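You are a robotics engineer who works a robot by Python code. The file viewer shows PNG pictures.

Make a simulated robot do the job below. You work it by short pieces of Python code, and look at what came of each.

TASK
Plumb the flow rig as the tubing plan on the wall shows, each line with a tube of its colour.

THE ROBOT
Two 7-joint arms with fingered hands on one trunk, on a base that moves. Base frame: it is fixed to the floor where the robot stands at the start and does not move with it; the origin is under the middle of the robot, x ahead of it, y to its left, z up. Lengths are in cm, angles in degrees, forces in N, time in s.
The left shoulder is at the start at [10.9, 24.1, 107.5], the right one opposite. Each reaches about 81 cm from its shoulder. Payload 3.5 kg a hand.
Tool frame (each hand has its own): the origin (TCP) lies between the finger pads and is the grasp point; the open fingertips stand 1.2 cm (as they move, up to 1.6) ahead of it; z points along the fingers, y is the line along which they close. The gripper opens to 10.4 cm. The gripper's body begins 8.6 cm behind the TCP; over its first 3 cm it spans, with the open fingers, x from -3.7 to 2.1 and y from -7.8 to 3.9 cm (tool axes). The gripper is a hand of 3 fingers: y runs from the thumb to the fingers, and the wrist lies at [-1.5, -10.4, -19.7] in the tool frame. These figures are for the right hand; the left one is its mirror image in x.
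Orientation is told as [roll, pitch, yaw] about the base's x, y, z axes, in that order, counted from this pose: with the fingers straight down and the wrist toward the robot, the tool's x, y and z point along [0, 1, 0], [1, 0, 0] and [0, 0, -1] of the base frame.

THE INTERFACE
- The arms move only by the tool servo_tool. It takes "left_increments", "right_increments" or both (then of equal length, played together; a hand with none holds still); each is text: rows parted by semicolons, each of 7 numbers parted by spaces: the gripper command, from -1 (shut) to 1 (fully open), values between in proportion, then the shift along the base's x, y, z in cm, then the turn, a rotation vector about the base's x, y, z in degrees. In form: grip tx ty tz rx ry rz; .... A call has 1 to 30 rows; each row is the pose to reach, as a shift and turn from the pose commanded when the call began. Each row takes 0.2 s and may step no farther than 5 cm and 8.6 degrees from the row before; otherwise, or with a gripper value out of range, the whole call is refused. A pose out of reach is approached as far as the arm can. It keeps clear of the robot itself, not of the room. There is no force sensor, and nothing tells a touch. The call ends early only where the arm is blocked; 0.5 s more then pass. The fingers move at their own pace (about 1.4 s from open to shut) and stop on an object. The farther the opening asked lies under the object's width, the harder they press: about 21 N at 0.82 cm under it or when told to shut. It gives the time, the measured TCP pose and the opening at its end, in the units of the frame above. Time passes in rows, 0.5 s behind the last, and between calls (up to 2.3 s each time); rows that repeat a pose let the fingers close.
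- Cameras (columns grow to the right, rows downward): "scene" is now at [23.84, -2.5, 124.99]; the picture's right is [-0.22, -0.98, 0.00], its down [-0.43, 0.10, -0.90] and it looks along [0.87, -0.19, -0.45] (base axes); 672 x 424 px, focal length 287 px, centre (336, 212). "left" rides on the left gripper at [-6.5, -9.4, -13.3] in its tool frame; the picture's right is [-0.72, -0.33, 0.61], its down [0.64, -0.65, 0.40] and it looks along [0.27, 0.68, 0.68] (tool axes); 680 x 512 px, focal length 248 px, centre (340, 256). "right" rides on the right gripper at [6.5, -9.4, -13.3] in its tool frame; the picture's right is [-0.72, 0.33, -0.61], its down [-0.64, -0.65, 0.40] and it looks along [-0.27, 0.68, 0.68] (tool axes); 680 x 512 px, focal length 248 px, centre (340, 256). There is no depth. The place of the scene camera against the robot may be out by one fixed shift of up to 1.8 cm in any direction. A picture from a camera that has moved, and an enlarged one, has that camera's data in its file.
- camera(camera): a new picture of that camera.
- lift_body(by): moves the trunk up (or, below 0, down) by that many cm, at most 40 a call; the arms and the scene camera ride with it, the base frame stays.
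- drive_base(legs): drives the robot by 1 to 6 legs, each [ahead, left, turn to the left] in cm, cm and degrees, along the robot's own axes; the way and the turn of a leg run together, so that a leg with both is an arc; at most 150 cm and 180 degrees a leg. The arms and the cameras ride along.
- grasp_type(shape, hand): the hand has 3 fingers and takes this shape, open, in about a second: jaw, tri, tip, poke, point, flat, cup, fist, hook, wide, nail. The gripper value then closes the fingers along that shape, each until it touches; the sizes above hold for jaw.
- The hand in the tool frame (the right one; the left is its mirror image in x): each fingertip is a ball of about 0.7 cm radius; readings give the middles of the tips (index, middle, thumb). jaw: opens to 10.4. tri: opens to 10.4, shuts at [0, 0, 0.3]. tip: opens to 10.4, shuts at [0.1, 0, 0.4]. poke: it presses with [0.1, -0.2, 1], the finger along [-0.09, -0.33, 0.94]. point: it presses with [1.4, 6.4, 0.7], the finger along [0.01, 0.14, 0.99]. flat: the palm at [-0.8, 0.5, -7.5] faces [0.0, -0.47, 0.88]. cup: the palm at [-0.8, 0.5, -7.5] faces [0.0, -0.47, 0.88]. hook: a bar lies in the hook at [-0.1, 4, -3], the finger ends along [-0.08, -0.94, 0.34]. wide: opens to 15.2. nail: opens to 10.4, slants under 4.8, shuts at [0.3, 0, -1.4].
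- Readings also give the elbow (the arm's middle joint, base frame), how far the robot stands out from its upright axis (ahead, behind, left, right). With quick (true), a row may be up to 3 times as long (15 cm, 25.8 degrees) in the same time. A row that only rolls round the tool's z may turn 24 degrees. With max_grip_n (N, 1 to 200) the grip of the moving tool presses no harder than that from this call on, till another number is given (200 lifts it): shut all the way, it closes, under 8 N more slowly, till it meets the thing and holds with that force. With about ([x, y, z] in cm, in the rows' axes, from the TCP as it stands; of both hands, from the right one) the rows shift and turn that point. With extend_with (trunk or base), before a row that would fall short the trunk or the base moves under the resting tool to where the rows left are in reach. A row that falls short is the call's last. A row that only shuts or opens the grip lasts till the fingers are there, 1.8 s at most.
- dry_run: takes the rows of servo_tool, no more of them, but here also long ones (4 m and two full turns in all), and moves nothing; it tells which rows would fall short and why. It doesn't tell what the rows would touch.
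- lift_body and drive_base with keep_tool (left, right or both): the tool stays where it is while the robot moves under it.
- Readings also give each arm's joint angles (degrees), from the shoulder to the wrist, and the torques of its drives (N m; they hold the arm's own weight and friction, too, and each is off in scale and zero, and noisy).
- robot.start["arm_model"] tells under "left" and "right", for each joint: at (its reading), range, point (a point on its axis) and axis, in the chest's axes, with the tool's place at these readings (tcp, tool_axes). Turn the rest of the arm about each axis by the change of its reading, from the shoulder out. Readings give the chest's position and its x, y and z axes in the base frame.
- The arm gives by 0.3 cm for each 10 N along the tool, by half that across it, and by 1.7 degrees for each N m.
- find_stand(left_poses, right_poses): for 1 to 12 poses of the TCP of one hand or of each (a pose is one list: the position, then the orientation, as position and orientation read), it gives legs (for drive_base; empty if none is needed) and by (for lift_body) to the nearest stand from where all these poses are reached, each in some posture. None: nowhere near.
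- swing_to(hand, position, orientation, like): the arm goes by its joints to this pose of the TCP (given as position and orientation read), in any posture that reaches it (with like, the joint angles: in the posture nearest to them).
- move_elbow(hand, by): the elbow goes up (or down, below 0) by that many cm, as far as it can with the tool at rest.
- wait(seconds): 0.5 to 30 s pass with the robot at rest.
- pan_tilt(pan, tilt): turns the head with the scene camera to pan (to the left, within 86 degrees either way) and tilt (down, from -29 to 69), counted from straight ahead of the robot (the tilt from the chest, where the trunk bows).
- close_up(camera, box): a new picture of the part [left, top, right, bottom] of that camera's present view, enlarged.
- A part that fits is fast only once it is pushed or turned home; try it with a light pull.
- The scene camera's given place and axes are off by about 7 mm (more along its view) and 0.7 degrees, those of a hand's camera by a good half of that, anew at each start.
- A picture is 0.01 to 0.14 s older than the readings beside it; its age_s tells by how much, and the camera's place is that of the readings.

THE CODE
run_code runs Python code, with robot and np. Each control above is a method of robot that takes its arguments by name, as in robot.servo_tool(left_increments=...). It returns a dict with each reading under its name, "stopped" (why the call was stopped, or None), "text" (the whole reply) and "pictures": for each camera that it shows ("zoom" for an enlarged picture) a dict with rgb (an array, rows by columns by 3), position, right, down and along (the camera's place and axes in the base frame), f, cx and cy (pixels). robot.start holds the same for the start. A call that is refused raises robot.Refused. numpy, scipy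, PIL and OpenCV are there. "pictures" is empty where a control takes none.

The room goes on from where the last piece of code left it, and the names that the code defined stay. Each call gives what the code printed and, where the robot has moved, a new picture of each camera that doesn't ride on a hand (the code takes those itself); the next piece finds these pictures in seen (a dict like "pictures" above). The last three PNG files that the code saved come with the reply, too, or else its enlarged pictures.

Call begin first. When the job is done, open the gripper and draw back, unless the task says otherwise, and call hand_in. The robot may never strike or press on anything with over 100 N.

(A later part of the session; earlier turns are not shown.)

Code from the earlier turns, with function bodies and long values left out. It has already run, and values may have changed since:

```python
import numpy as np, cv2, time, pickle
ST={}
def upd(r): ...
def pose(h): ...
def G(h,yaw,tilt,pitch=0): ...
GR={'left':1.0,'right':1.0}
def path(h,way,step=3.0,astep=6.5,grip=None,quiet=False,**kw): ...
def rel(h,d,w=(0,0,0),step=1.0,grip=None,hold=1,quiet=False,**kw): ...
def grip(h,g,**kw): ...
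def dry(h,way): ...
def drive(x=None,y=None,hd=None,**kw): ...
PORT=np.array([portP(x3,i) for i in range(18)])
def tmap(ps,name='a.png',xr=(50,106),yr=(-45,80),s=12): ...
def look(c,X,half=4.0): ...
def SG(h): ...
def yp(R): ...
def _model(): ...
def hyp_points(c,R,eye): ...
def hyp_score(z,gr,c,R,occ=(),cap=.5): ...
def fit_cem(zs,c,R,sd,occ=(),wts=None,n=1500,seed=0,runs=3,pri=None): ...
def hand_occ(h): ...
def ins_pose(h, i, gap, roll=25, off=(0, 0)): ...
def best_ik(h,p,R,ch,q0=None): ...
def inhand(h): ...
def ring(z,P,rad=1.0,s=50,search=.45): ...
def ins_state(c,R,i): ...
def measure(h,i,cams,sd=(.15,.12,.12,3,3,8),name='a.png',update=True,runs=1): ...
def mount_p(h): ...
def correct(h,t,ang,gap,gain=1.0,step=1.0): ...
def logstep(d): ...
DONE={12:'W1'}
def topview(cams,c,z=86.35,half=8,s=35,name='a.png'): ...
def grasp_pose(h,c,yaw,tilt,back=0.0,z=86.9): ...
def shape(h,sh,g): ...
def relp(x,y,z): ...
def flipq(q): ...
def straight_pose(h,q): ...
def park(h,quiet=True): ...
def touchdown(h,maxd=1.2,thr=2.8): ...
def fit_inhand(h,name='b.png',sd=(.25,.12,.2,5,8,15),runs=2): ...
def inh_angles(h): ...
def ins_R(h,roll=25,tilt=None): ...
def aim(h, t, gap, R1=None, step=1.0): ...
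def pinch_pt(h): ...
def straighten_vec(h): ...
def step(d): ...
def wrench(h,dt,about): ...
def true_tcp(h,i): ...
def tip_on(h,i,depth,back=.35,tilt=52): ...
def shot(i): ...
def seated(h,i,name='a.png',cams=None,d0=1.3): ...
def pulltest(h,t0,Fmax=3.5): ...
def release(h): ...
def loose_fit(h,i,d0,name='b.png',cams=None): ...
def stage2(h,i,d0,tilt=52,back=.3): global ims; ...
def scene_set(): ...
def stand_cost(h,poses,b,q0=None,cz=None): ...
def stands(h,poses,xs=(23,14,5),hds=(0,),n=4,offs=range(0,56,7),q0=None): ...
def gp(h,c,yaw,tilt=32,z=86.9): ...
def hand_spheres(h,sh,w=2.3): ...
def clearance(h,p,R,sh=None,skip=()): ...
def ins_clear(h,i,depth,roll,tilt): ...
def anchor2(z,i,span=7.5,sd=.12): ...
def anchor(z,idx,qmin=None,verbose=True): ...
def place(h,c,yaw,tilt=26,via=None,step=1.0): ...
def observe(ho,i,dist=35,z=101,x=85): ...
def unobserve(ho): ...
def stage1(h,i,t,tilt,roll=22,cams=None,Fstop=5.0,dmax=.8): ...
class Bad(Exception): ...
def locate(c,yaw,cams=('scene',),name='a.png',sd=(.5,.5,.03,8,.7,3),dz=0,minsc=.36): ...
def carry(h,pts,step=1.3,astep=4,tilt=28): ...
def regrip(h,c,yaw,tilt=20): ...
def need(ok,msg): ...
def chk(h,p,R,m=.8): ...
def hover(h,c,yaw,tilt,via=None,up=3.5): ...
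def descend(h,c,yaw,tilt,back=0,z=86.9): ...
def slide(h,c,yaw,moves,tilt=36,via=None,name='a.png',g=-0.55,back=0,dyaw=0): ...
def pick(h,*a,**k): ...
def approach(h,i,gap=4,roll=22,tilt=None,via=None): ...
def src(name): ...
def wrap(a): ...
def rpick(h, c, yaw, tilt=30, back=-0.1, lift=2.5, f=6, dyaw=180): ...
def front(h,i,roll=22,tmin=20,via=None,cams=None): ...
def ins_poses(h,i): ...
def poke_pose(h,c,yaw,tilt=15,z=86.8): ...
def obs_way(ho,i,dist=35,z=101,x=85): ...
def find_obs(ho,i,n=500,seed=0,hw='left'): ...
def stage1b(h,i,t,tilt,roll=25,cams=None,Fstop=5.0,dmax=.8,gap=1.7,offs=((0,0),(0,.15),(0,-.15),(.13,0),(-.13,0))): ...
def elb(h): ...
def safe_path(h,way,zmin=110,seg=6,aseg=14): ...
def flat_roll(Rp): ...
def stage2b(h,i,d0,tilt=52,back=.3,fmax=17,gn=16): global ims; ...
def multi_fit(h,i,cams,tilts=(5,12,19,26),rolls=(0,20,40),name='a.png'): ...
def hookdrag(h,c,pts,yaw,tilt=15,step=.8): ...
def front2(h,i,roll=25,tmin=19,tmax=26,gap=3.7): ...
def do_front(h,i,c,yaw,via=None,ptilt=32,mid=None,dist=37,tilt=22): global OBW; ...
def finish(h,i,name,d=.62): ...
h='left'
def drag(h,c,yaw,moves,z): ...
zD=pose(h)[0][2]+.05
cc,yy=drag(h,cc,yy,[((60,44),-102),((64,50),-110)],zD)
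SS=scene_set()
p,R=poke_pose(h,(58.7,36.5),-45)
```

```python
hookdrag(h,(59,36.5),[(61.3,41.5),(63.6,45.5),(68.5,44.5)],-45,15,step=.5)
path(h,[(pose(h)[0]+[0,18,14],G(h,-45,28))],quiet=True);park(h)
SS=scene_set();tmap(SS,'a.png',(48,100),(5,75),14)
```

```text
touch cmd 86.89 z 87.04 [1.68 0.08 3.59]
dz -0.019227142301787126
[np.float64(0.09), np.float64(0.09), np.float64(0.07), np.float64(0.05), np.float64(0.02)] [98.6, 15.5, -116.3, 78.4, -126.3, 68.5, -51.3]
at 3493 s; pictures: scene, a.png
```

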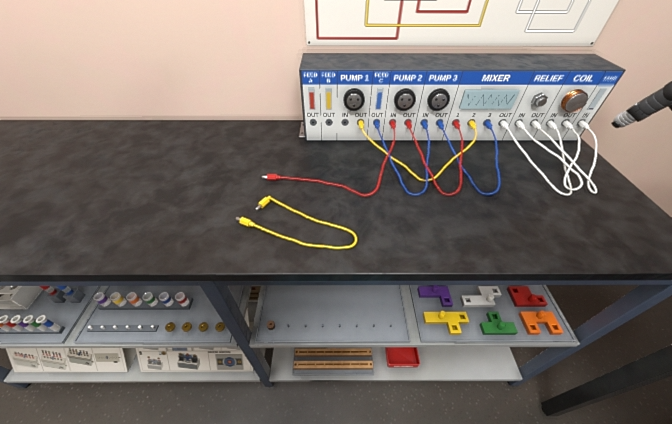

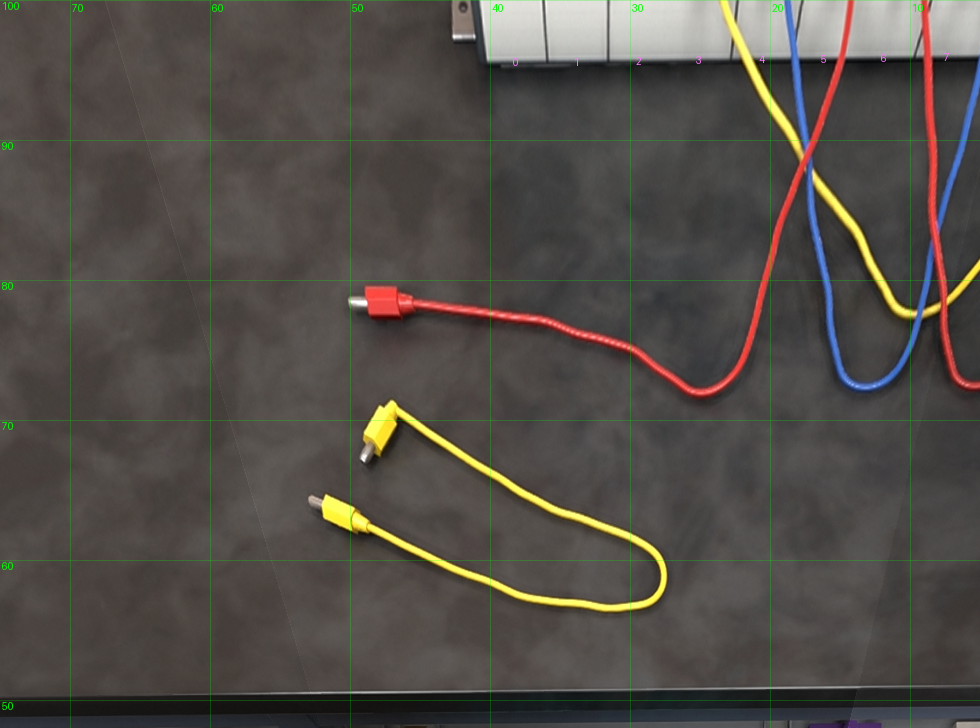

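```python
p,R=poke_pose(h,(66.8,46.6),-45)
path(h,[(p+[0,8,12],R),(p+[0,0,4],R)],quiet=True)
hookdrag(h,(66.8,46.6),[(68,49),(70.3,50.6),(72.3,50.3)],-45,15,step=.35)
rel(h,[-5,7,5],quiet=True)
topview([h,'scene'],(68,46),half=12,s=22)
```

```text
left p [66.72 46.43 91.49] w 0.01 q [ 106.   21. -117.   90. -125.   73.  -50.] elb [ 41.  66. 121.]
["left joints allow a turn about the tool's z of: [130.0, -80.0]"]
  err 0.56 cm 0.4 deg
touch cmd 86.87 z 86.99 [1.13 0.39 2.46]
dz -0.05577851021928382
[np.float64(0.02), np.float64(-0.03), np.float64(0.06)] [98.6, 19.9, -117.3, 72.0, -124.8, 61.4, -59.6]
at 3517 s; pictures: scene, a.png
```

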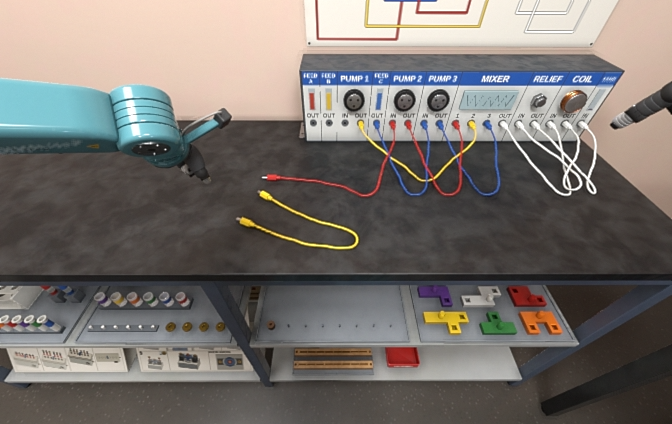

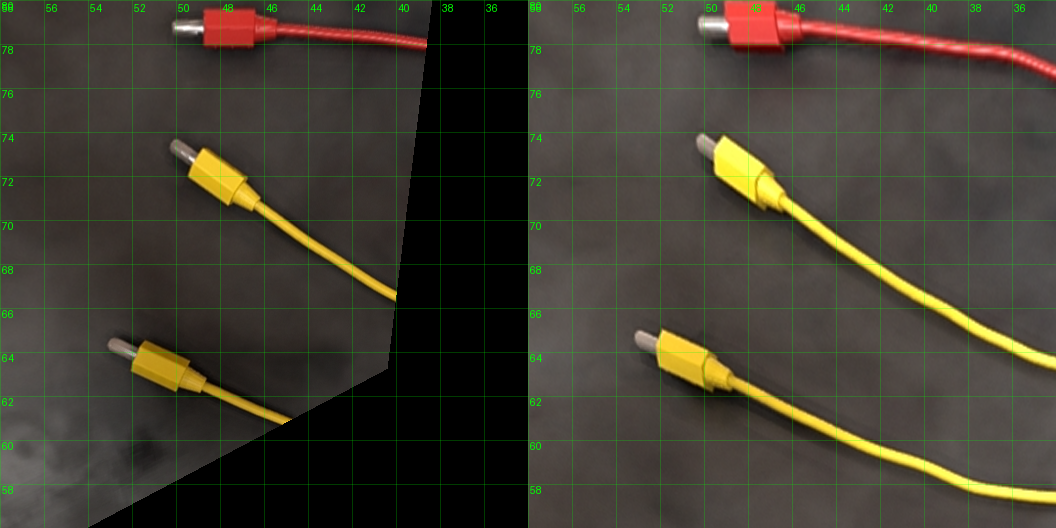

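```python
park(h)
P=[gp(h,(72.1,48.4),53,32),gp(h,(80,41),25,z=91),gp(h,(87,32),5,z=91)]+ins_poses(h,2)
for b_ in((23,4,0),(21,6,0),(23,8,0),(23,0,0)): print(b_,stand_cost(h,P,b_)[0])
drive(22.5,5,0)
t,tl=do_front(h,2,(72.1,48.4),53,via=[(np.array([70,44,102.]),G(h,15,32))],mid=[((79,43,90.5),30),((85,34,90.8),8)])
```

```text
(23, 4, 0) 0.13181155579090414
(21, 6, 0) 0.1896716384887664
(23, 8, 0) 0.24035978343679235
(23, 0, 0) 0.04817033675804374
base [22.36  4.4  -0.8 ] None
right at [ 70.02  -6.8  114.02] elbow [ 44.09 -45.51 120.51] [104.1, 64.7, -81.4, 129.3, -108.4, 46.3, -82.7]
plug [71.78 47.93 86.73] yaw,pitch [54.8  -0.36] score 0.51
touch cmd 85.16 z 85.51 [1.08 1.26 7.07]
dz 0.08 widths [1.07, 1.02, 1.02]
inhand [-0.48 -0.02 -1.23] tilt 25.9 side -0.6 scores [np.float64(0.52), np.float64(0.51)] w 1.02
carry True w 0.99
q [98.6, 29.1, -105.9, 66.7, -105.9, 71.8, -33.3] w 0.98
right at [ 84.13   9.12 105.95] elbow [ 56.93 -29.31 110.76] [81.3, 23.6, -80.3, 67.5, -20.1, 44.4, -17.8]
0.500 19.91138651797544 0 tilt 23.0 side -0.5 [-0.59 -0.08 -1.2 ] (array([-4.04, -0.17,  0.08]), array([-0.33, -0.86]))
0.499 25.91138651797544 30 tilt 23.2 side -0.7 [-0.59 -0.08 -1.21] (array([-4.05, -0.18,  0.08]), array([-0.63, -0.91]))
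0.499 25.91138651797544 0 tilt 23.2 side -0.7 [-0.59 -0.08 -1.21] (array([-4.05, -0.18,  0.08]), array([-0.62, -0.92]))
0.499 19.91138651797544 30 tilt 23.0 side -0.5 [-0.59 -0.09 -1.21] (array([-4.04, -0.18,  0.09]), array([-0.34, -0.83]))
0.472 13.91138651797544 30 tilt 22.9 side -0.5 [-0.58 -0.08 -1.2 ] (array([-4.05, -0.18,  0.08]), array([-0.31, -0.77]))
w 0.97 tilt 22.979801625022734 clear (0.55, 'tdip-plug3')
at 3571 s; pictures: scene, b.png, a.png
```

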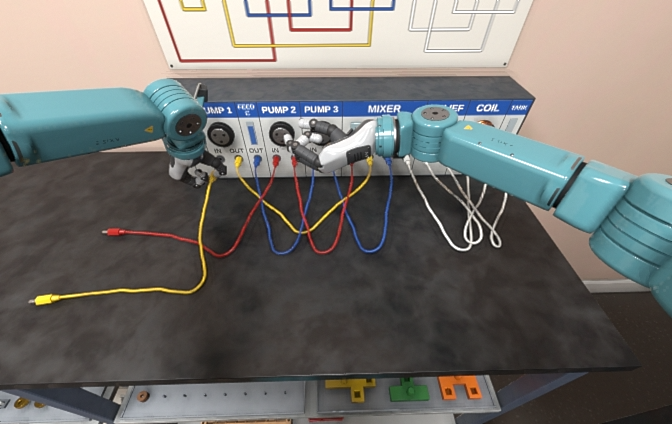

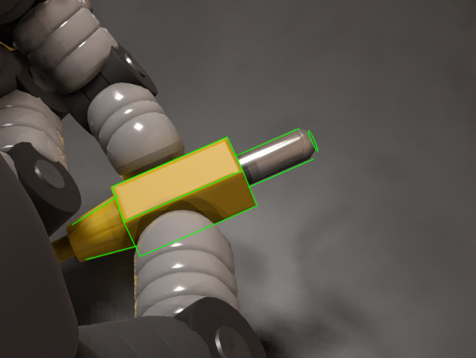

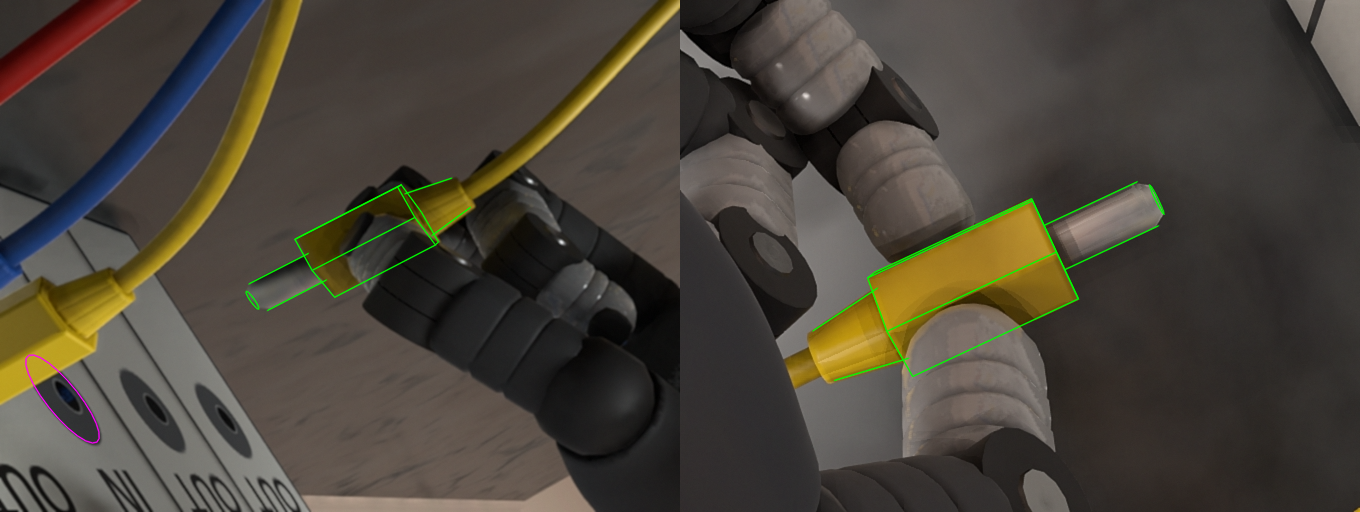

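```python
d=stage1b(h,2,t,23,gap=3.6,cams=('right',h),offs=((0,0),(0,.12),(0,-.12)));print(d)
```

```text
tip [-3.6   0.01 -0.03] ang [-0.26 -0.02] score 0.50 inhand [-0.57 -0.1  -1.23] moved [-0.02 -0.02  0.01 -0.33 -0.26 -0.07]
tip [-3.6   0.01 -0.02] ang [-0.18  0.01] score 0.51 inhand [-0.57 -0.11 -1.23] moved [ 0.   -0.    0.    0.07  0.05  0.09]
0.00:[-0.3 -0.1  0.5] 0.17:[-0.2  0.   0.2] 0.30:[-0.3 -0.7  0. ] 0.47:[-2.3 -0.7  0.5] 0.64:[-2.5 -0.3  0.1] 0.81:[-2.8 -0.4  0.9] 0.98:[-3.  -0.9  0.4]
 no anchor left
tip [ 0.98  0.11 -0.24] ang [-1.22 -4.14] score 0.18 inhand [-0.7  -0.   -1.02] moved [ 0.2   0.08 -0.15  0.18 -4.36  3.03]
(np.float64(27.488309811450232), np.float64(0.1923630631619908)) 0.79
0.9791716466409482
at 3585 s; pictures: scene, b.png, a.png
```

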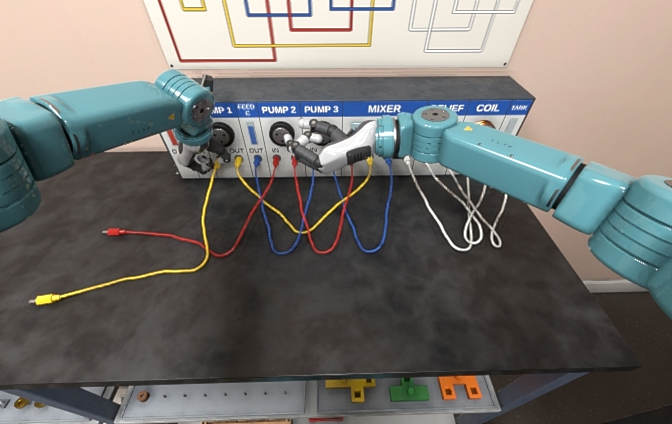

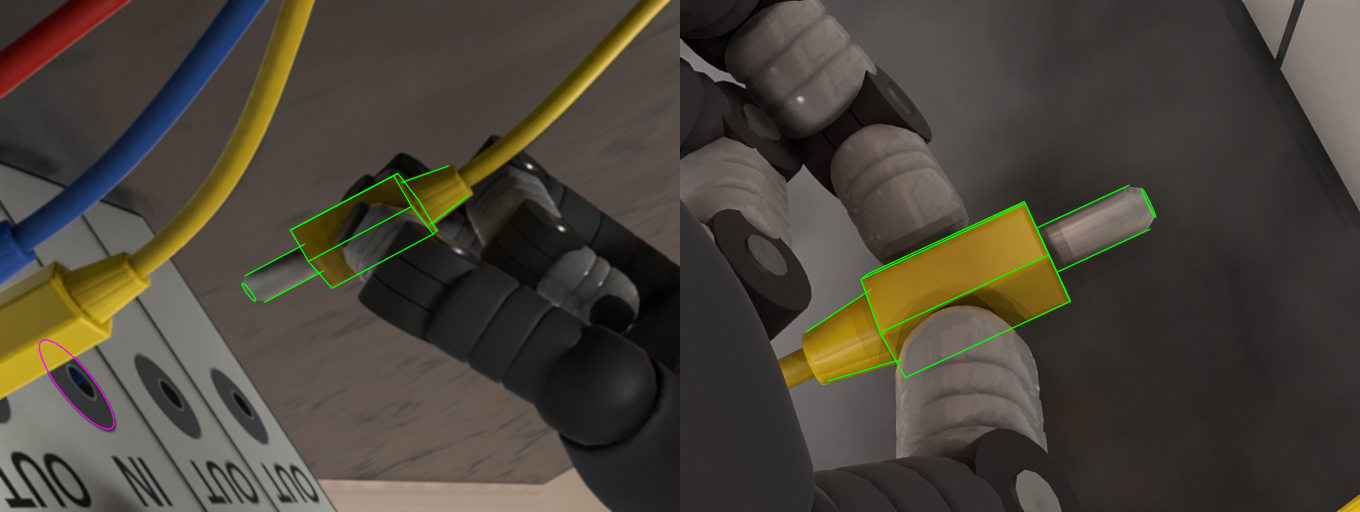

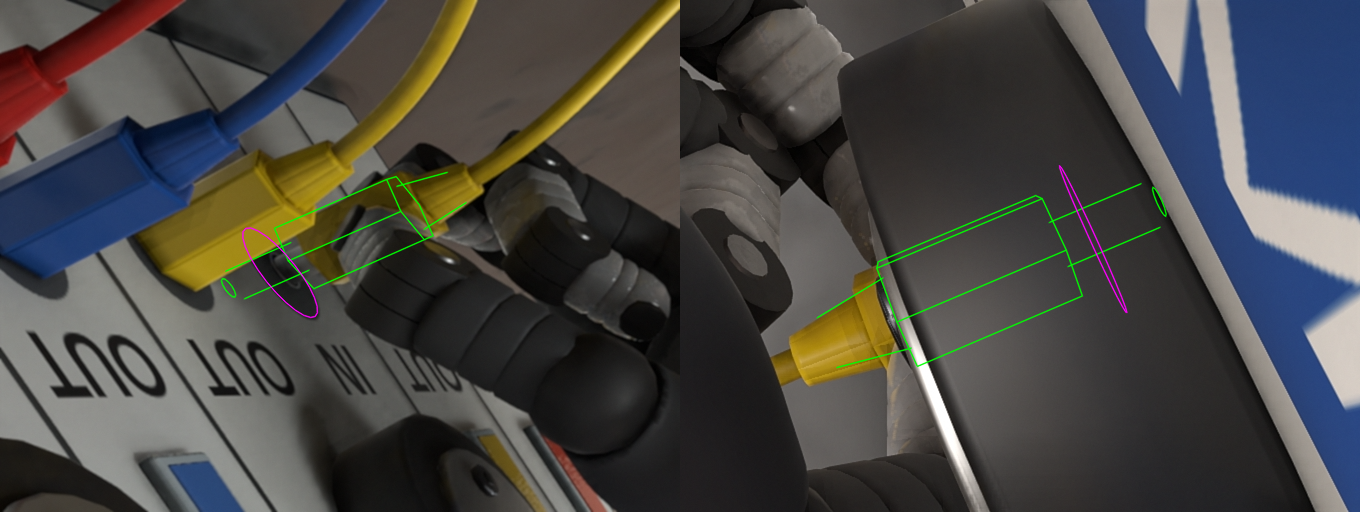

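```python
ok=finish(h,2,'Y2')
```

```text
right at [ 70.24  -6.89 113.98] elbow [ 42.4  -44.57 128.22] [138.6, 61.7, -121.5, 129.5, -109.1, 30.1, -73.4]
loose: depth 0.62 [0.03 0.01] [-0.58 -0.52] score 0.44
roll -24.690757118873996 26.0
(0.99, 'ttip-plug3')
off [ 0.1  -0.13 -0.07] [1208, 0.275]
[-1.4  3.3 -3.6] w0.80 r[ 1.8 -0.6 -0. ] 0.79:[-4.4 -1.6  0.6] 0.96:[-7.8 -1.2  0.8] 1.13:[-7.6 -0.5  0.5] 1.30:[-10.   -0.8  -0.3] 1.47:[-11.1  -0.7  -0.4] 1.64:[-10.6  -0.4   0.1] 1.81:[-10.9  -1.2  -0.7] 1.98:[-14.9  -1.2  -0.7] w 0.73
pull [np.float64(-4.1), np.float64(1.1), np.float64(3.2), np.float64(6.0)] back 0.92
port 2 depth 1.31 [ 0.05 -0.04] [ 0.3  -0.83] score 0.41 [[1514, 0.301]]
held True
True
right at [ 69.84 -32.45 116.14] elbow [ 35.72 -47.81 125.41] [146.5, 76.4, -113.2, 127.6, -111.5, 89.9, -63.6]
at 3653 s; pictures: scene, b.png, c.png, a.png
```

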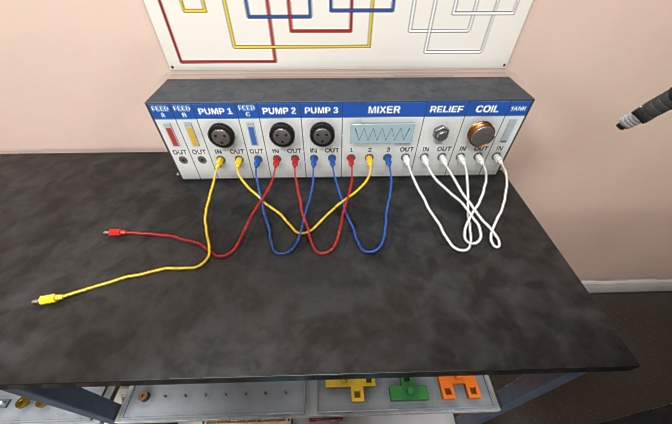

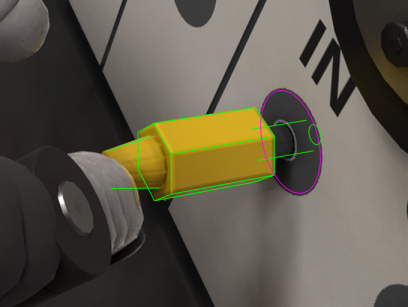

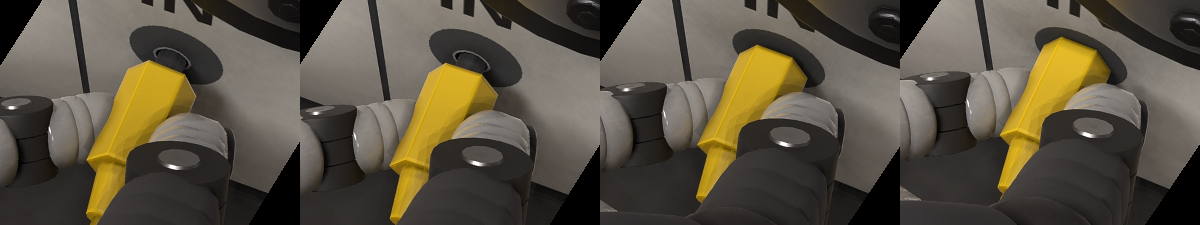

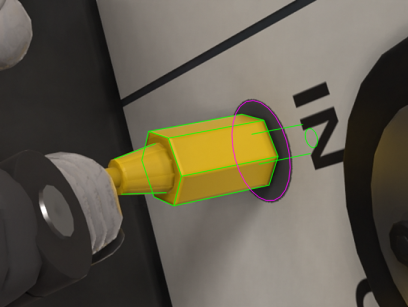

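```python
print(DONE)
h='right'
b=stands(h,[gp(h,(63.3,51),110,30),gp(h,(72,52),85,z=91),gp(h,(81,47),52,z=92),gp(h,(88,37),12)],xs=(12,16,20),hds=(0,),offs=range(-14,15,7),n=3)
drive(*b)
SS=scene_set();tmap(SS,'a.png',(48,100),(5,75),14)
```

```text
{12: 'W1', 13: 'W2', 14: 'W3', 15: 'W1', 16: 'W2', 17: 'W3', 11: 'B1', 10: 'Y1', 9: 'R1', 8: 'B1', 7: 'B2', 6: 'R1', 5: 'R2', 4: 'B2', 3: 'Y1', 2: 'Y2'}
0.21 (16, 61, 0) [[104, 45, -129, 112, -146, 15, -81], [99, 41, -113, 106, -144, 36, -66], [95, 33, -105, 93, -144, 59, -49], [86, 17, -102, 55, -141, 71, -35]]
0.34 (16, 54, 0) [[101, 34, -124, 110, -151, 23, -70], [99, 29, -114, 103, -146, 42, -58], [96, 22, -108, 87, -142, 62, -44], [87, 6, -104, 46, -138, 73, -33]]
0.49 (12, 61, 0) [[107, 39, -134, 102, -136, 7, -87], [100, 37, -115, 96, -136, 31, -73], [95, 28, -106, 80, -140, 53, -54], [84, 4, -101, 25, -136, 60, -48]]
base [16.11 60.75  0.  ] None
at 3656 s; pictures: scene, a.png
```

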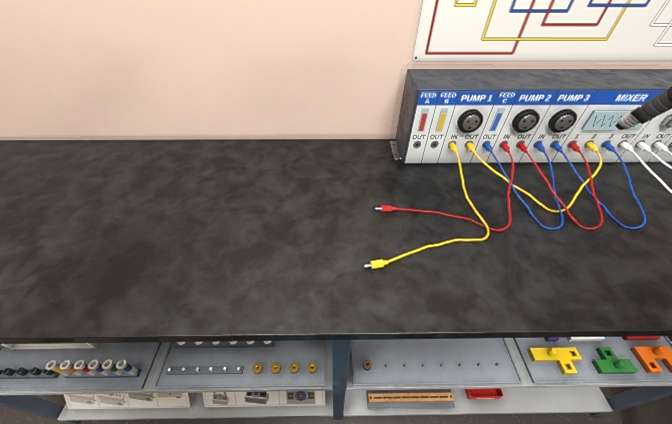

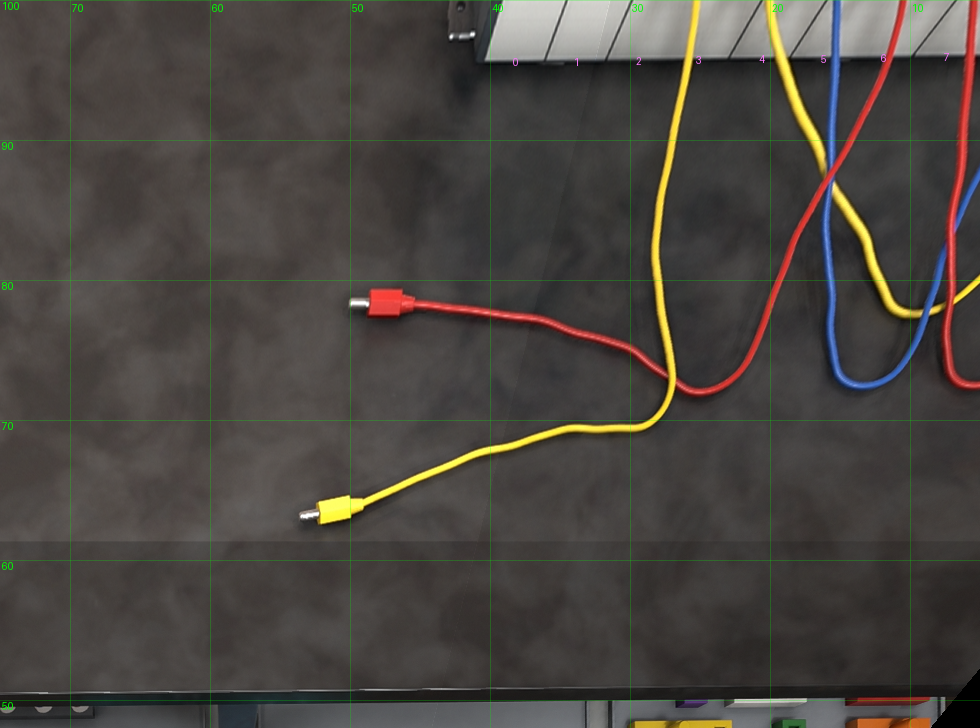

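```python
shape(h,'nail',-.55)
safe_path(h,[(np.array([66,36,106.]),G(h,65,32)),(np.array([64,46,96.]),G(h,100,30))],zmin=104,seg=10,aseg=20)
pick(h,(63.6,51),103)
grip(h,-1,max_grip_n=10,quiet=True)
carry(h,[((72,52,91.5),82),((81,47,92),52),((86.5,40,91.5),25),((88.5,37,90.5),10)])
place(h,(88.7,36.8),8,tilt=24)
path(h,[(pose(h)[0]+[-5,-3,9],G(h,25,32))],quiet=True);park(h)
SS=scene_set();tmap(SS,'a.png',(48,100),(5,75),14)
```

```text
right at [63.75 45.89 96.24] elbow [ 40.32  11.5  122.14] [113.7, 59.8, -122.2, 121.8, -119.7, 27.6, -100.1]
plug [63.6  51.   86.73] yaw,pitch [101.83   0.06] score 0.59
touch cmd 85.24 z 85.56 [-0.63 -1.82  4.64]
dz 0.15 widths [1.07, 1.07, 1.07]
inhand [ 0.73 -0.23 -1.15] tilt 28.0 side -6.9 scores [np.float64(0.57), np.float64(0.56)] w 1.07
carry True w 1.01
w 0.8
touch cmd 85.53 z 85.61 [ 0.21 -0.16  3.18]
right p [ 64.53  24.86 115.64] w 2.44 q [ 119.   75.  -83.  128. -115.   97.  -64.] elb [ 33.   8. 123.]
["right joints allow a turn about the tool's z of: [270.0, -80.0]"]
  err 0.62 cm 0.6 deg
at 3704 s; pictures: scene, b.png, a.png
```

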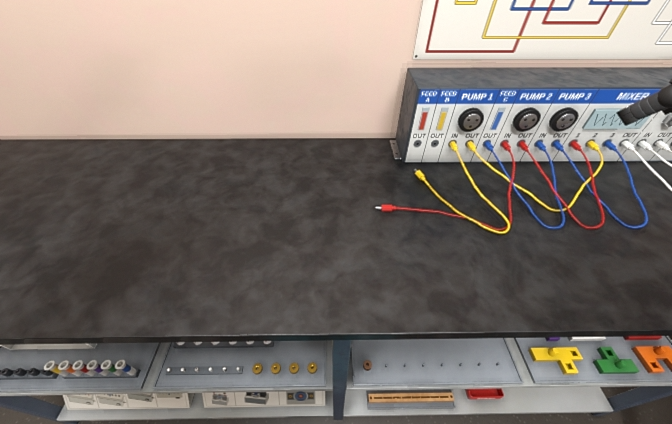

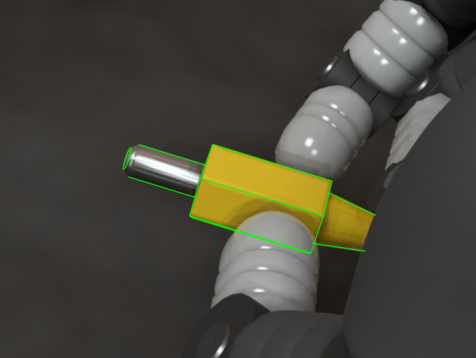

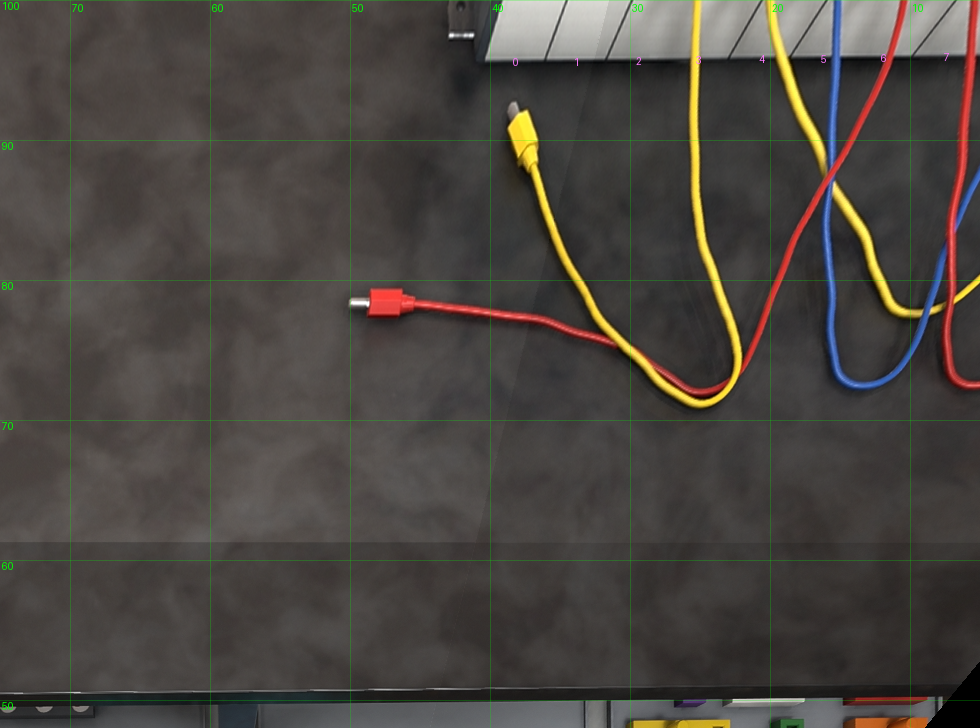

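```python
h='left'
drive(22.5,9,0)
sv=ST['left_shape'];ST['left_shape']='nail';print([clearance(h,*grasp_pose(h,(90,37.6),17,t_,.45)) for t_ in(32,35,37)]);ST['left_shape']=sv
t,tl=do_front(h,1,(90,37.6),17,via=[(np.array([80,40,102.]),G(h,0,32))],ptilt=35,mid=[((88,35.5,90.8),5)])
```

```text
base [22.88  8.89  0.1 ] None
[(1.13, 'cam-pump'), (1.85, 'cam-pump'), (2.33, 'cam-pump')]
right at [ 70.13  -2.52 113.96] elbow [ 44.94 -41.48 120.08] [102.1, 65.9, -79.2, 131.2, -110.2, 47.6, -80.5]
plug [90.09 37.53 86.73] yaw,pitch [19.6   0.07] score 0.66
touch cmd 85.28 z 85.46 [1.01 0.29 4.57]
dz -0.00 widths [1.01, 0.96, 0.99]
inhand [-0.66 -0.06 -0.97] tilt 31.8 side 0.0 scores [np.float64(0.53), np.float64(0.53)] w 0.99
carry True w 0.92
q [98.2, 29.1, -104.9, 67.2, -106.7, 72.5, -34.4] w 0.92
right at [ 84.45  13.7  105.58] elbow [ 57.31 -25.01 109.8 ] [79.6, 24.3, -77.8, 68.5, -22.9, 44.1, -16.6]
0.471 13.79106782191629 0 tilt 14.7 side -0.9 [-0.62 -0.12 -0.88] (array([-3.99,  0.05,  0.68]), array([2.35, 6.83]))
0.470 13.79106782191629 30 tilt 14.8 side -0.8 [-0.62 -0.12 -0.88] (array([-3.99,  0.05,  0.67]), array([2.48, 6.72]))
0.461 19.79106782191629 30 tilt 14.8 side -0.8 [-0.62 -0.12 -0.88] (array([-3.99,  0.05,  0.67]), array([2.44, 6.69]))
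0.458 19.79106782191629 0 tilt 14.9 side -1.1 [-0.62 -0.11 -0.88] (array([-3.98,  0.04,  0.67]), array([2.1 , 6.75]))
0.425 25.79106782191629 30 tilt 16.0 side 0.3 [-0.64 -0.15 -0.91] (array([-3.98,  0.05,  0.65]), array([2.92, 5.15]))
w 0.71 tilt 19.0 clear (0.62, 'tdip-plug2')
at 3752 s; pictures: scene, b.png, a.png
```

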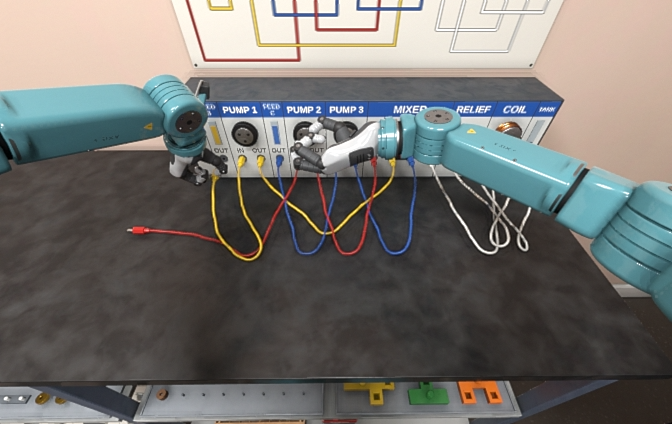

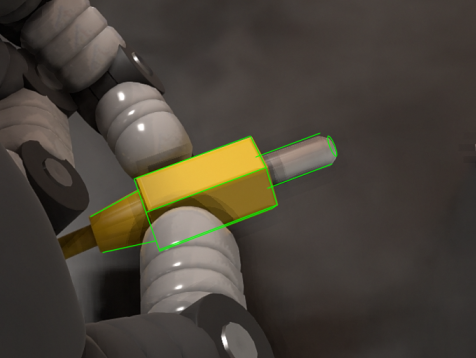

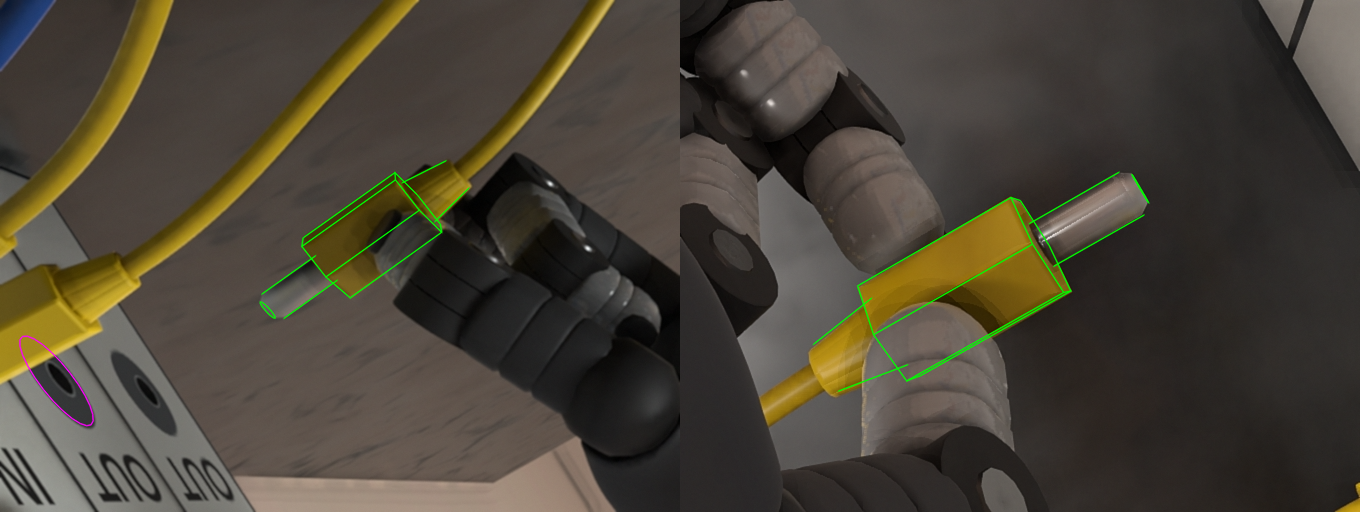

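```python
d=stage1b(h,1,t,19,gap=2.2,cams=('right',h),offs=((0,0),(0,.12),(0,-.12)));print(d)
```

```text
tip [-2.26 -0.02  0.08] ang [1.95 4.07] score 0.46 inhand [-0.64 -0.12 -0.87] moved [ 0.02 -0.   -0.01  0.13  0.12  1.62]
tip [-2.27 -0.02  0.08] ang [2.14 4.06] score 0.47 inhand [-0.63 -0.13 -0.87] moved [-0.   -0.01 -0.    0.19  0.07 -0.78]
0.00:[-0.  -0.1  0.1] 0.17:[-0.7 -0.4  0.6] 0.30:[-1.6 -1.9  0.6] 0.35:[-1.7 -1.6  0.2] 0.52:[-3.  -2.1  0.7] 0.69:[-3.7 -2.   0.6] 0.86:[-3.  -2.3  1.2] 1.03:[-5.3 -2.4  0.5]
tip [ 0.71  0.03 -0.13] ang [ 1.82 -2.39] score 0.34 inhand [-0.58 -0.11 -0.74] moved [ 0.03  0.02 -0.1   2.54 -1.4  -6.96]
(np.float64(20.58690772681105), np.float64(1.8268886240919002)) 0.68
0.7062270349542694
at 3766 s; pictures: scene, b.png, a.png
```

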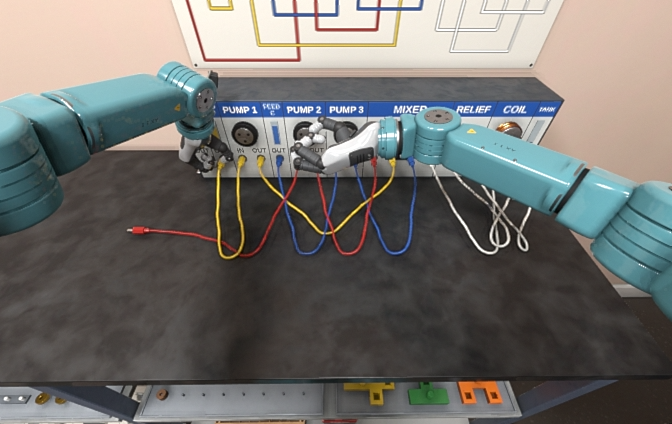

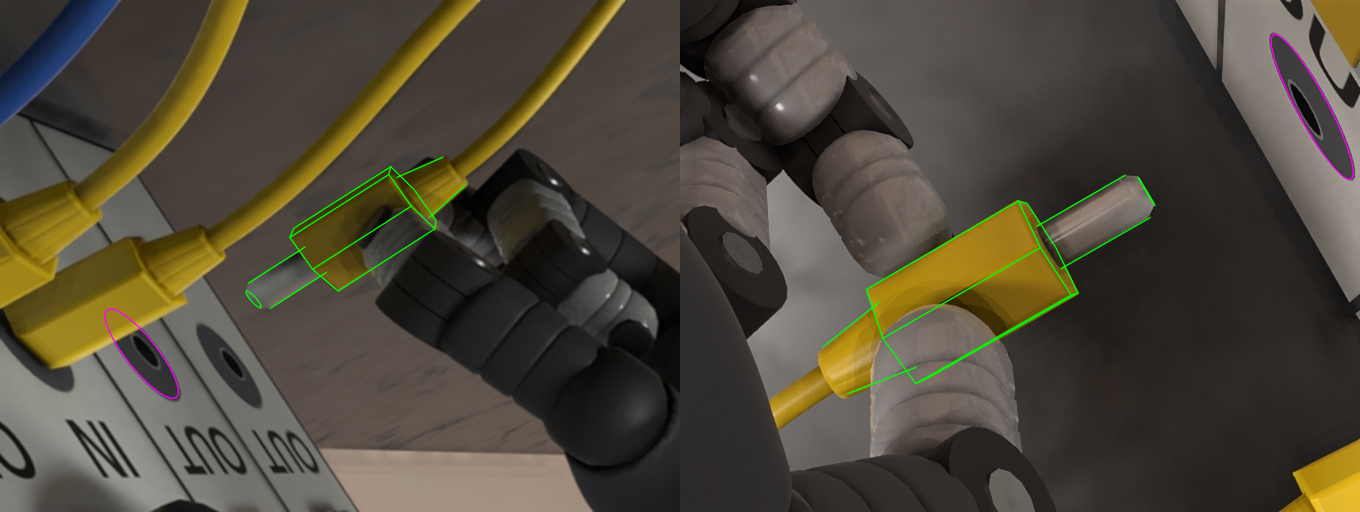

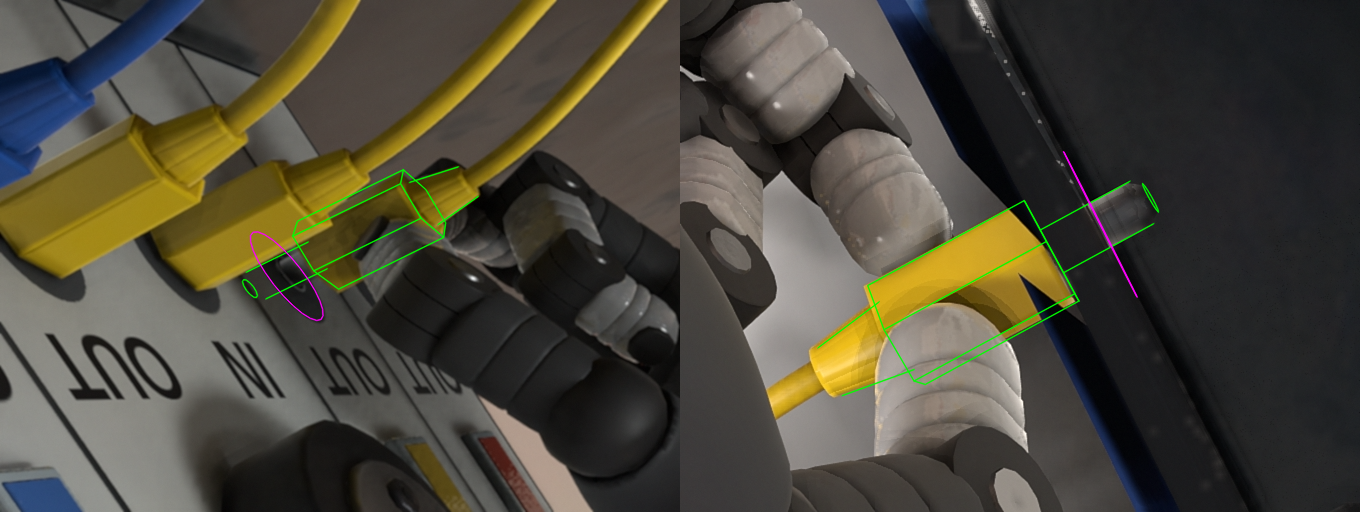

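```python
ok=finish(h,1,'Y2')
```

```text
right at [ 69.81  -2.34 114.02] elbow [ 42.8  -41.04 127.19] [138.1, 63.7, -118.7, 131.5, -108.6, 33.5, -73.1]
loose: depth 0.66 [ 0.04 -0.05] [ 2.97 -2.77] score 0.41
roll -1.2629268190029848 2.0
(0.34, 'tdip-cone2')
off [-0.1  -0.13  0.07] [1239, 0.271]
[-2.8  0.4 -0.3] w0.62 0.83:[-2.3  0.2 -1.2] 1.00:[-8.5 -1.2 -0.1] 1.17:[-10.3  -0.9  -0.9] 1.34:[-12.3  -0.1  -0.9] 1.51:[-11.3  -0.2   0.1] 1.68:[-12.6  -0.4   0.4] 1.85:[-15.8  -0.6   0.6] 2.02:[-19.7  -0.8   0.2] w 0.61
pull [np.float64(-5.6), np.float64(-1.8), np.float64(4.5)] back 1.06
port 1 depth 1.35 [-0.02 -0.05] [ 0.62 -0.02] score 0.37 [[1263, 0.307]]
held True
True
right at [ 70.75 -27.   116.06] elbow [ 36.95 -43.67 125.87] [151.3, 74.6, -117.1, 127.9, -109.9, 89.9, -61.8]
at 3829 s; pictures: scene, b.png, c.png, a.png
```

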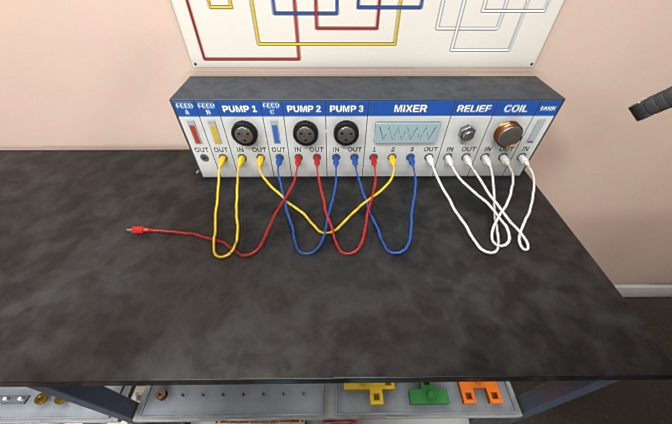

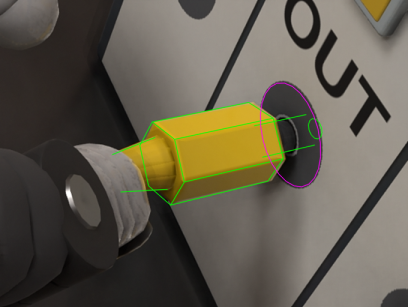

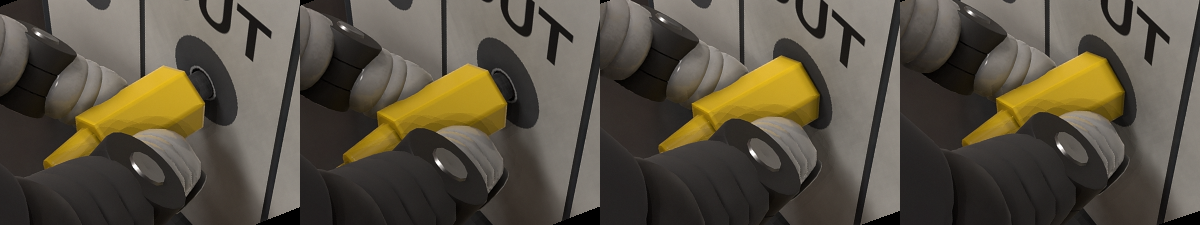

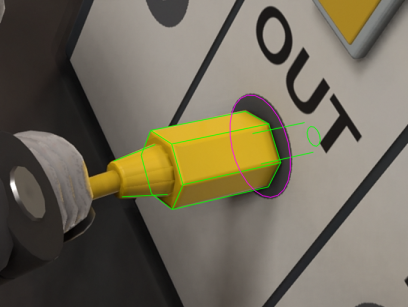

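```python
print(DONE)
h='right'
b=stands(h,[gp(h,(78.5,47.7),90,36),gp(h,(83.5,45.5),60,36),gp(h,(87,41),25,36)],xs=(20,23),hds=(0,),offs=range(-14,22,7),n=2)
drive(*b)
shape(h,'tip',-.55)
safe_path(h,[(np.array([75,26,106.]),G(h,55,34)),(np.array([78,42,96.]),G(h,88,36))],zmin=104,seg=10,aseg=20)
slide(h,(78.5,47.7),90,[((83.5,45.5),58),((86.5,41.3),25)])
path(h,[(pose(h)[0]+[-5,-3,9],G(h,25,32))],quiet=True);park(h)
SS=scene_set();tmap(SS,'b.png',(55,100),(5,65),15)
```

```text
{12: 'W1', 13: 'W2', 14: 'W3', 15: 'W1', 16: 'W2', 17: 'W3', 11: 'B1', 10: 'Y1', 9: 'R1', 8: 'B1', 7: 'B2', 6: 'R1', 5: 'R2', 4: 'B2', 3: 'Y1', 2: 'Y2', 1: 'Y2'}
0.30 (23, 38, 0) [[96, 9, -118, 87, -151, 36, -46], [91, 2, -112, 79, -149, 61, -33], [86, -10, -107, 57, -143, 82, -21]]
0.32 (20, 45, 0) [[96, 19, -118, 87, -149, 28, -53], [90, 13, -109, 82, -151, 56, -38], [86, 2, -104, 63, -146, 79, -25]]
base [22.68 38.71  0.2 ] None
right p [78.23 42.51 96.13] w 2.29 q [ 108.   22. -115.  102. -139.   39.  -54.] elb [ 59.   5. 122.]
["right joints allow a turn about the tool's z of: [130.0, -140.0]"]
  err 0.58 cm 0.5 deg
right at [78.23 42.51 96.13] elbow [ 59.04   5.47 121.7 ] [108.0, 21.8, -115.0, 102.3, -139.4, 39.2, -53.5]
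plug [78.29 47.51 86.73] yaw,pitch [89.51  0.27] score 0.56
touch cmd 87.07 z 87.18 [ 0.58 -0.46  3.27]
dz 0.12 widths [0.65, 0.49, 0.49]
at 3867 s; pictures: scene, a.png, b.png
```

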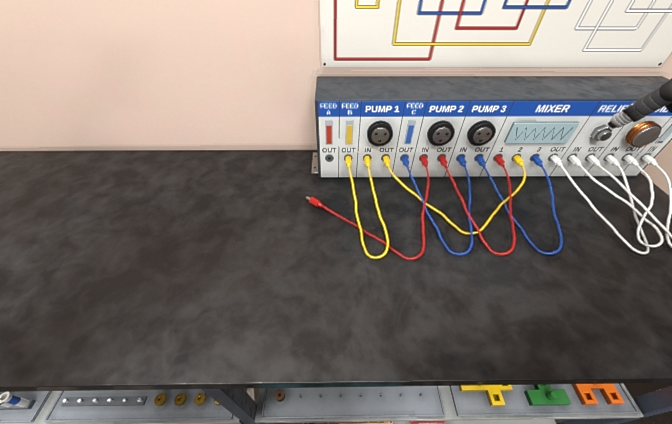

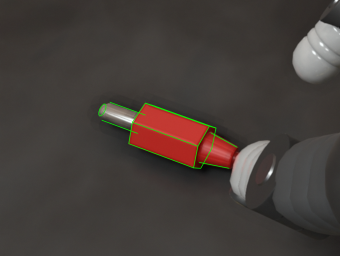

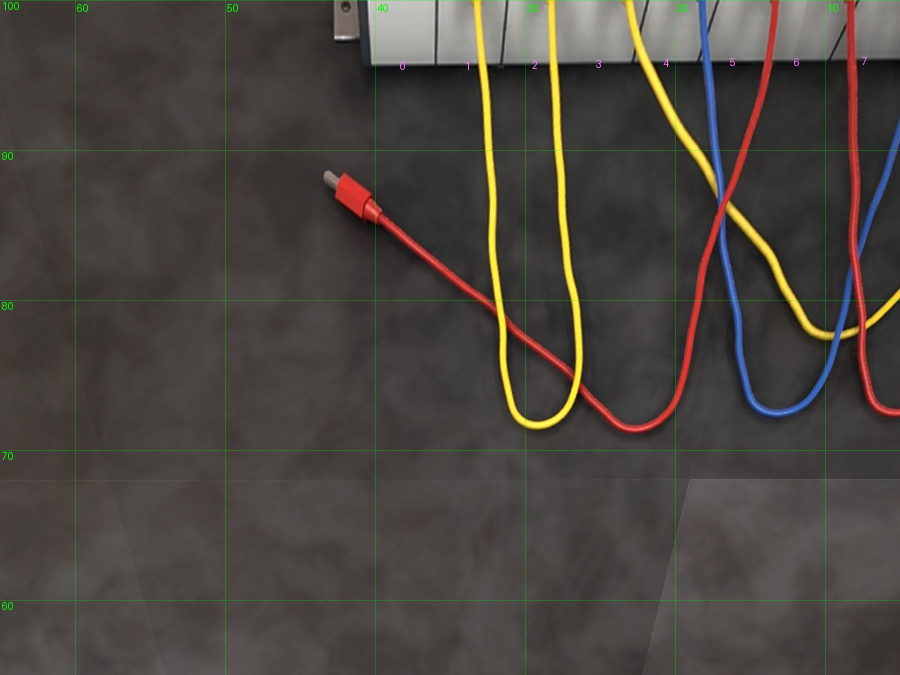

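```python
h='left'
drive(22.5,10,-3)
OBW=obs_way('right',0,37);print(dry('right',OBW)[:100])
safe_path('right',[OBW[0]],zmin=110,seg=8,aseg=18)
shape(h,'nail',-.55)
safe_path(h,[(np.array([79,42,102.]),G(h,10,34)),(np.array([83,38.5,94.]),G(h,44,36))],zmin=104,seg=10,aseg=20)
hover(h,(87,41.3),44,36,up=4)
c,yaw=locate((87,41.3),52,(h,),'a.png',sd=(.5,.5,.05,8,2,6));print(ST['left_joint angles'],[(y_,clearance(h,*grasp_pose(h,c,y_,36,.4))) for y_ in(40,43,46,50)])
```

```text
base [22.47 10.06 -3.9 ] None
every row is in reach
right fingertips at the last pose, as now bent (base frame): [[85.4, -4.2, 105
right at [ 69.97   2.29 113.88] elbow [ 46.94 -38.46 121.92] [109.3, 52.7, -86.6, 127.3, -114.8, 47.0, -72.0]
left at [82.96 38.35 94.  ] elbow [ 61.02  39.08 118.57] [101.8, 19.4, -116.3, 65.4, -105.0, 109.3, 13.6]
plug [86.87 41.23 86.72] yaw,pitch [52.79  0.2 ] score 0.55
[96.0, 15.9, -118.1, 55.4, -107.6, 103.9, 9.9] [(40, (1.82, 'cam-pump')), (43, (1.59, 'cam-pump')), (46, (1.41, 'cam-panel')), (50, (0.79, 'cam-panel'))]
at 3886 s; pictures: scene, a.png
```

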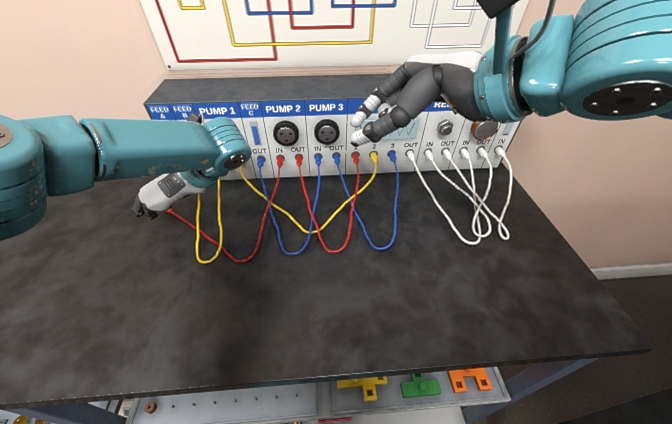

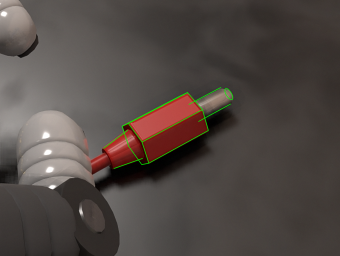

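```python
pick(h,c,45,tilt=36,located=True,back=.4,lift=1.5)
grip(h,-1,max_grip_n=10,quiet=True)
carry(h,[((87.2,40.5,90),26),((87.5,39.7,90.8),8)],tilt=31)
approach(h,0,roll=25,tilt=22)
safe_path('right',OBW[1:],zmin=106,seg=8,aseg=25)
t0=inh_angles(h)[0];t,ang=multi_fit(h,0,('right',h),tilts=(t0-24,t0-18,t0-12,t0-6),rolls=(0,30))
print('w',ST[h+'_width'],[ins_clear(h,0,.7,25,x) for x in(19,22)])
for k in('right',h): w=anchor(look(k,PORT[0],7),[0,1],verbose=False);print(k,w['used'],w['shift'])
```

```text
touch cmd 85.32 z 85.53 [0.43 1.13 4.68]
dz 0.06 widths [1.19, 1.12, 1.06]
inhand [-0.43 -0.09 -1.07] tilt 32.3 side 4.2 scores [np.float64(0.55), np.float64(0.55)] w 1.06
carry True w 0.8
q [105.8, 41.0, -115.5, 76.1, -103.9, 64.1, -36.4] w 0.8
right at [ 84.29  17.8  105.59] elbow [ 56.87 -20.47 109.71] [81.7, 12.3, -78.2, 59.3, -24.4, 45.3, -15.5]
0.474 14.322818413871218 0 tilt 14.5 side 2.1 [-0.48 -0.11 -0.92] (array([-3.88, -0.06,  0.74]), array([0.98, 7.85]))
0.473 14.322818413871218 30 tilt 14.5 side 2.1 [-0.48 -0.11 -0.92] (array([-3.88, -0.06,  0.74]), array([0.99, 7.85]))
0.462 20.322818413871218 0 tilt 15.0 side 2.2 [-0.49 -0.12 -0.93] (array([-3.87, -0.07,  0.73]), array([0.93, 7.34]))
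0.461 20.322818413871218 30 tilt 15.1 side 2.4 [-0.49 -0.12 -0.94] (array([-3.87, -0.06,  0.73]), array([1.04, 7.17]))
0.461 8.322818413871218 0 tilt 14.2 side 1.9 [-0.49 -0.1  -0.92] (array([-3.87, -0.06,  0.75]), array([0.97, 8.15]))
w 0.8 [(0.6, 'tdip-plug1'), (0.59, 'tdip-plug1')]
right [1263, 0.164] [-0.11  0.07  0.19]
left [996, 0.303] [-0.13 -0.01 -0.06]
at 3921 s; pictures: scene, b.png, a.png
```

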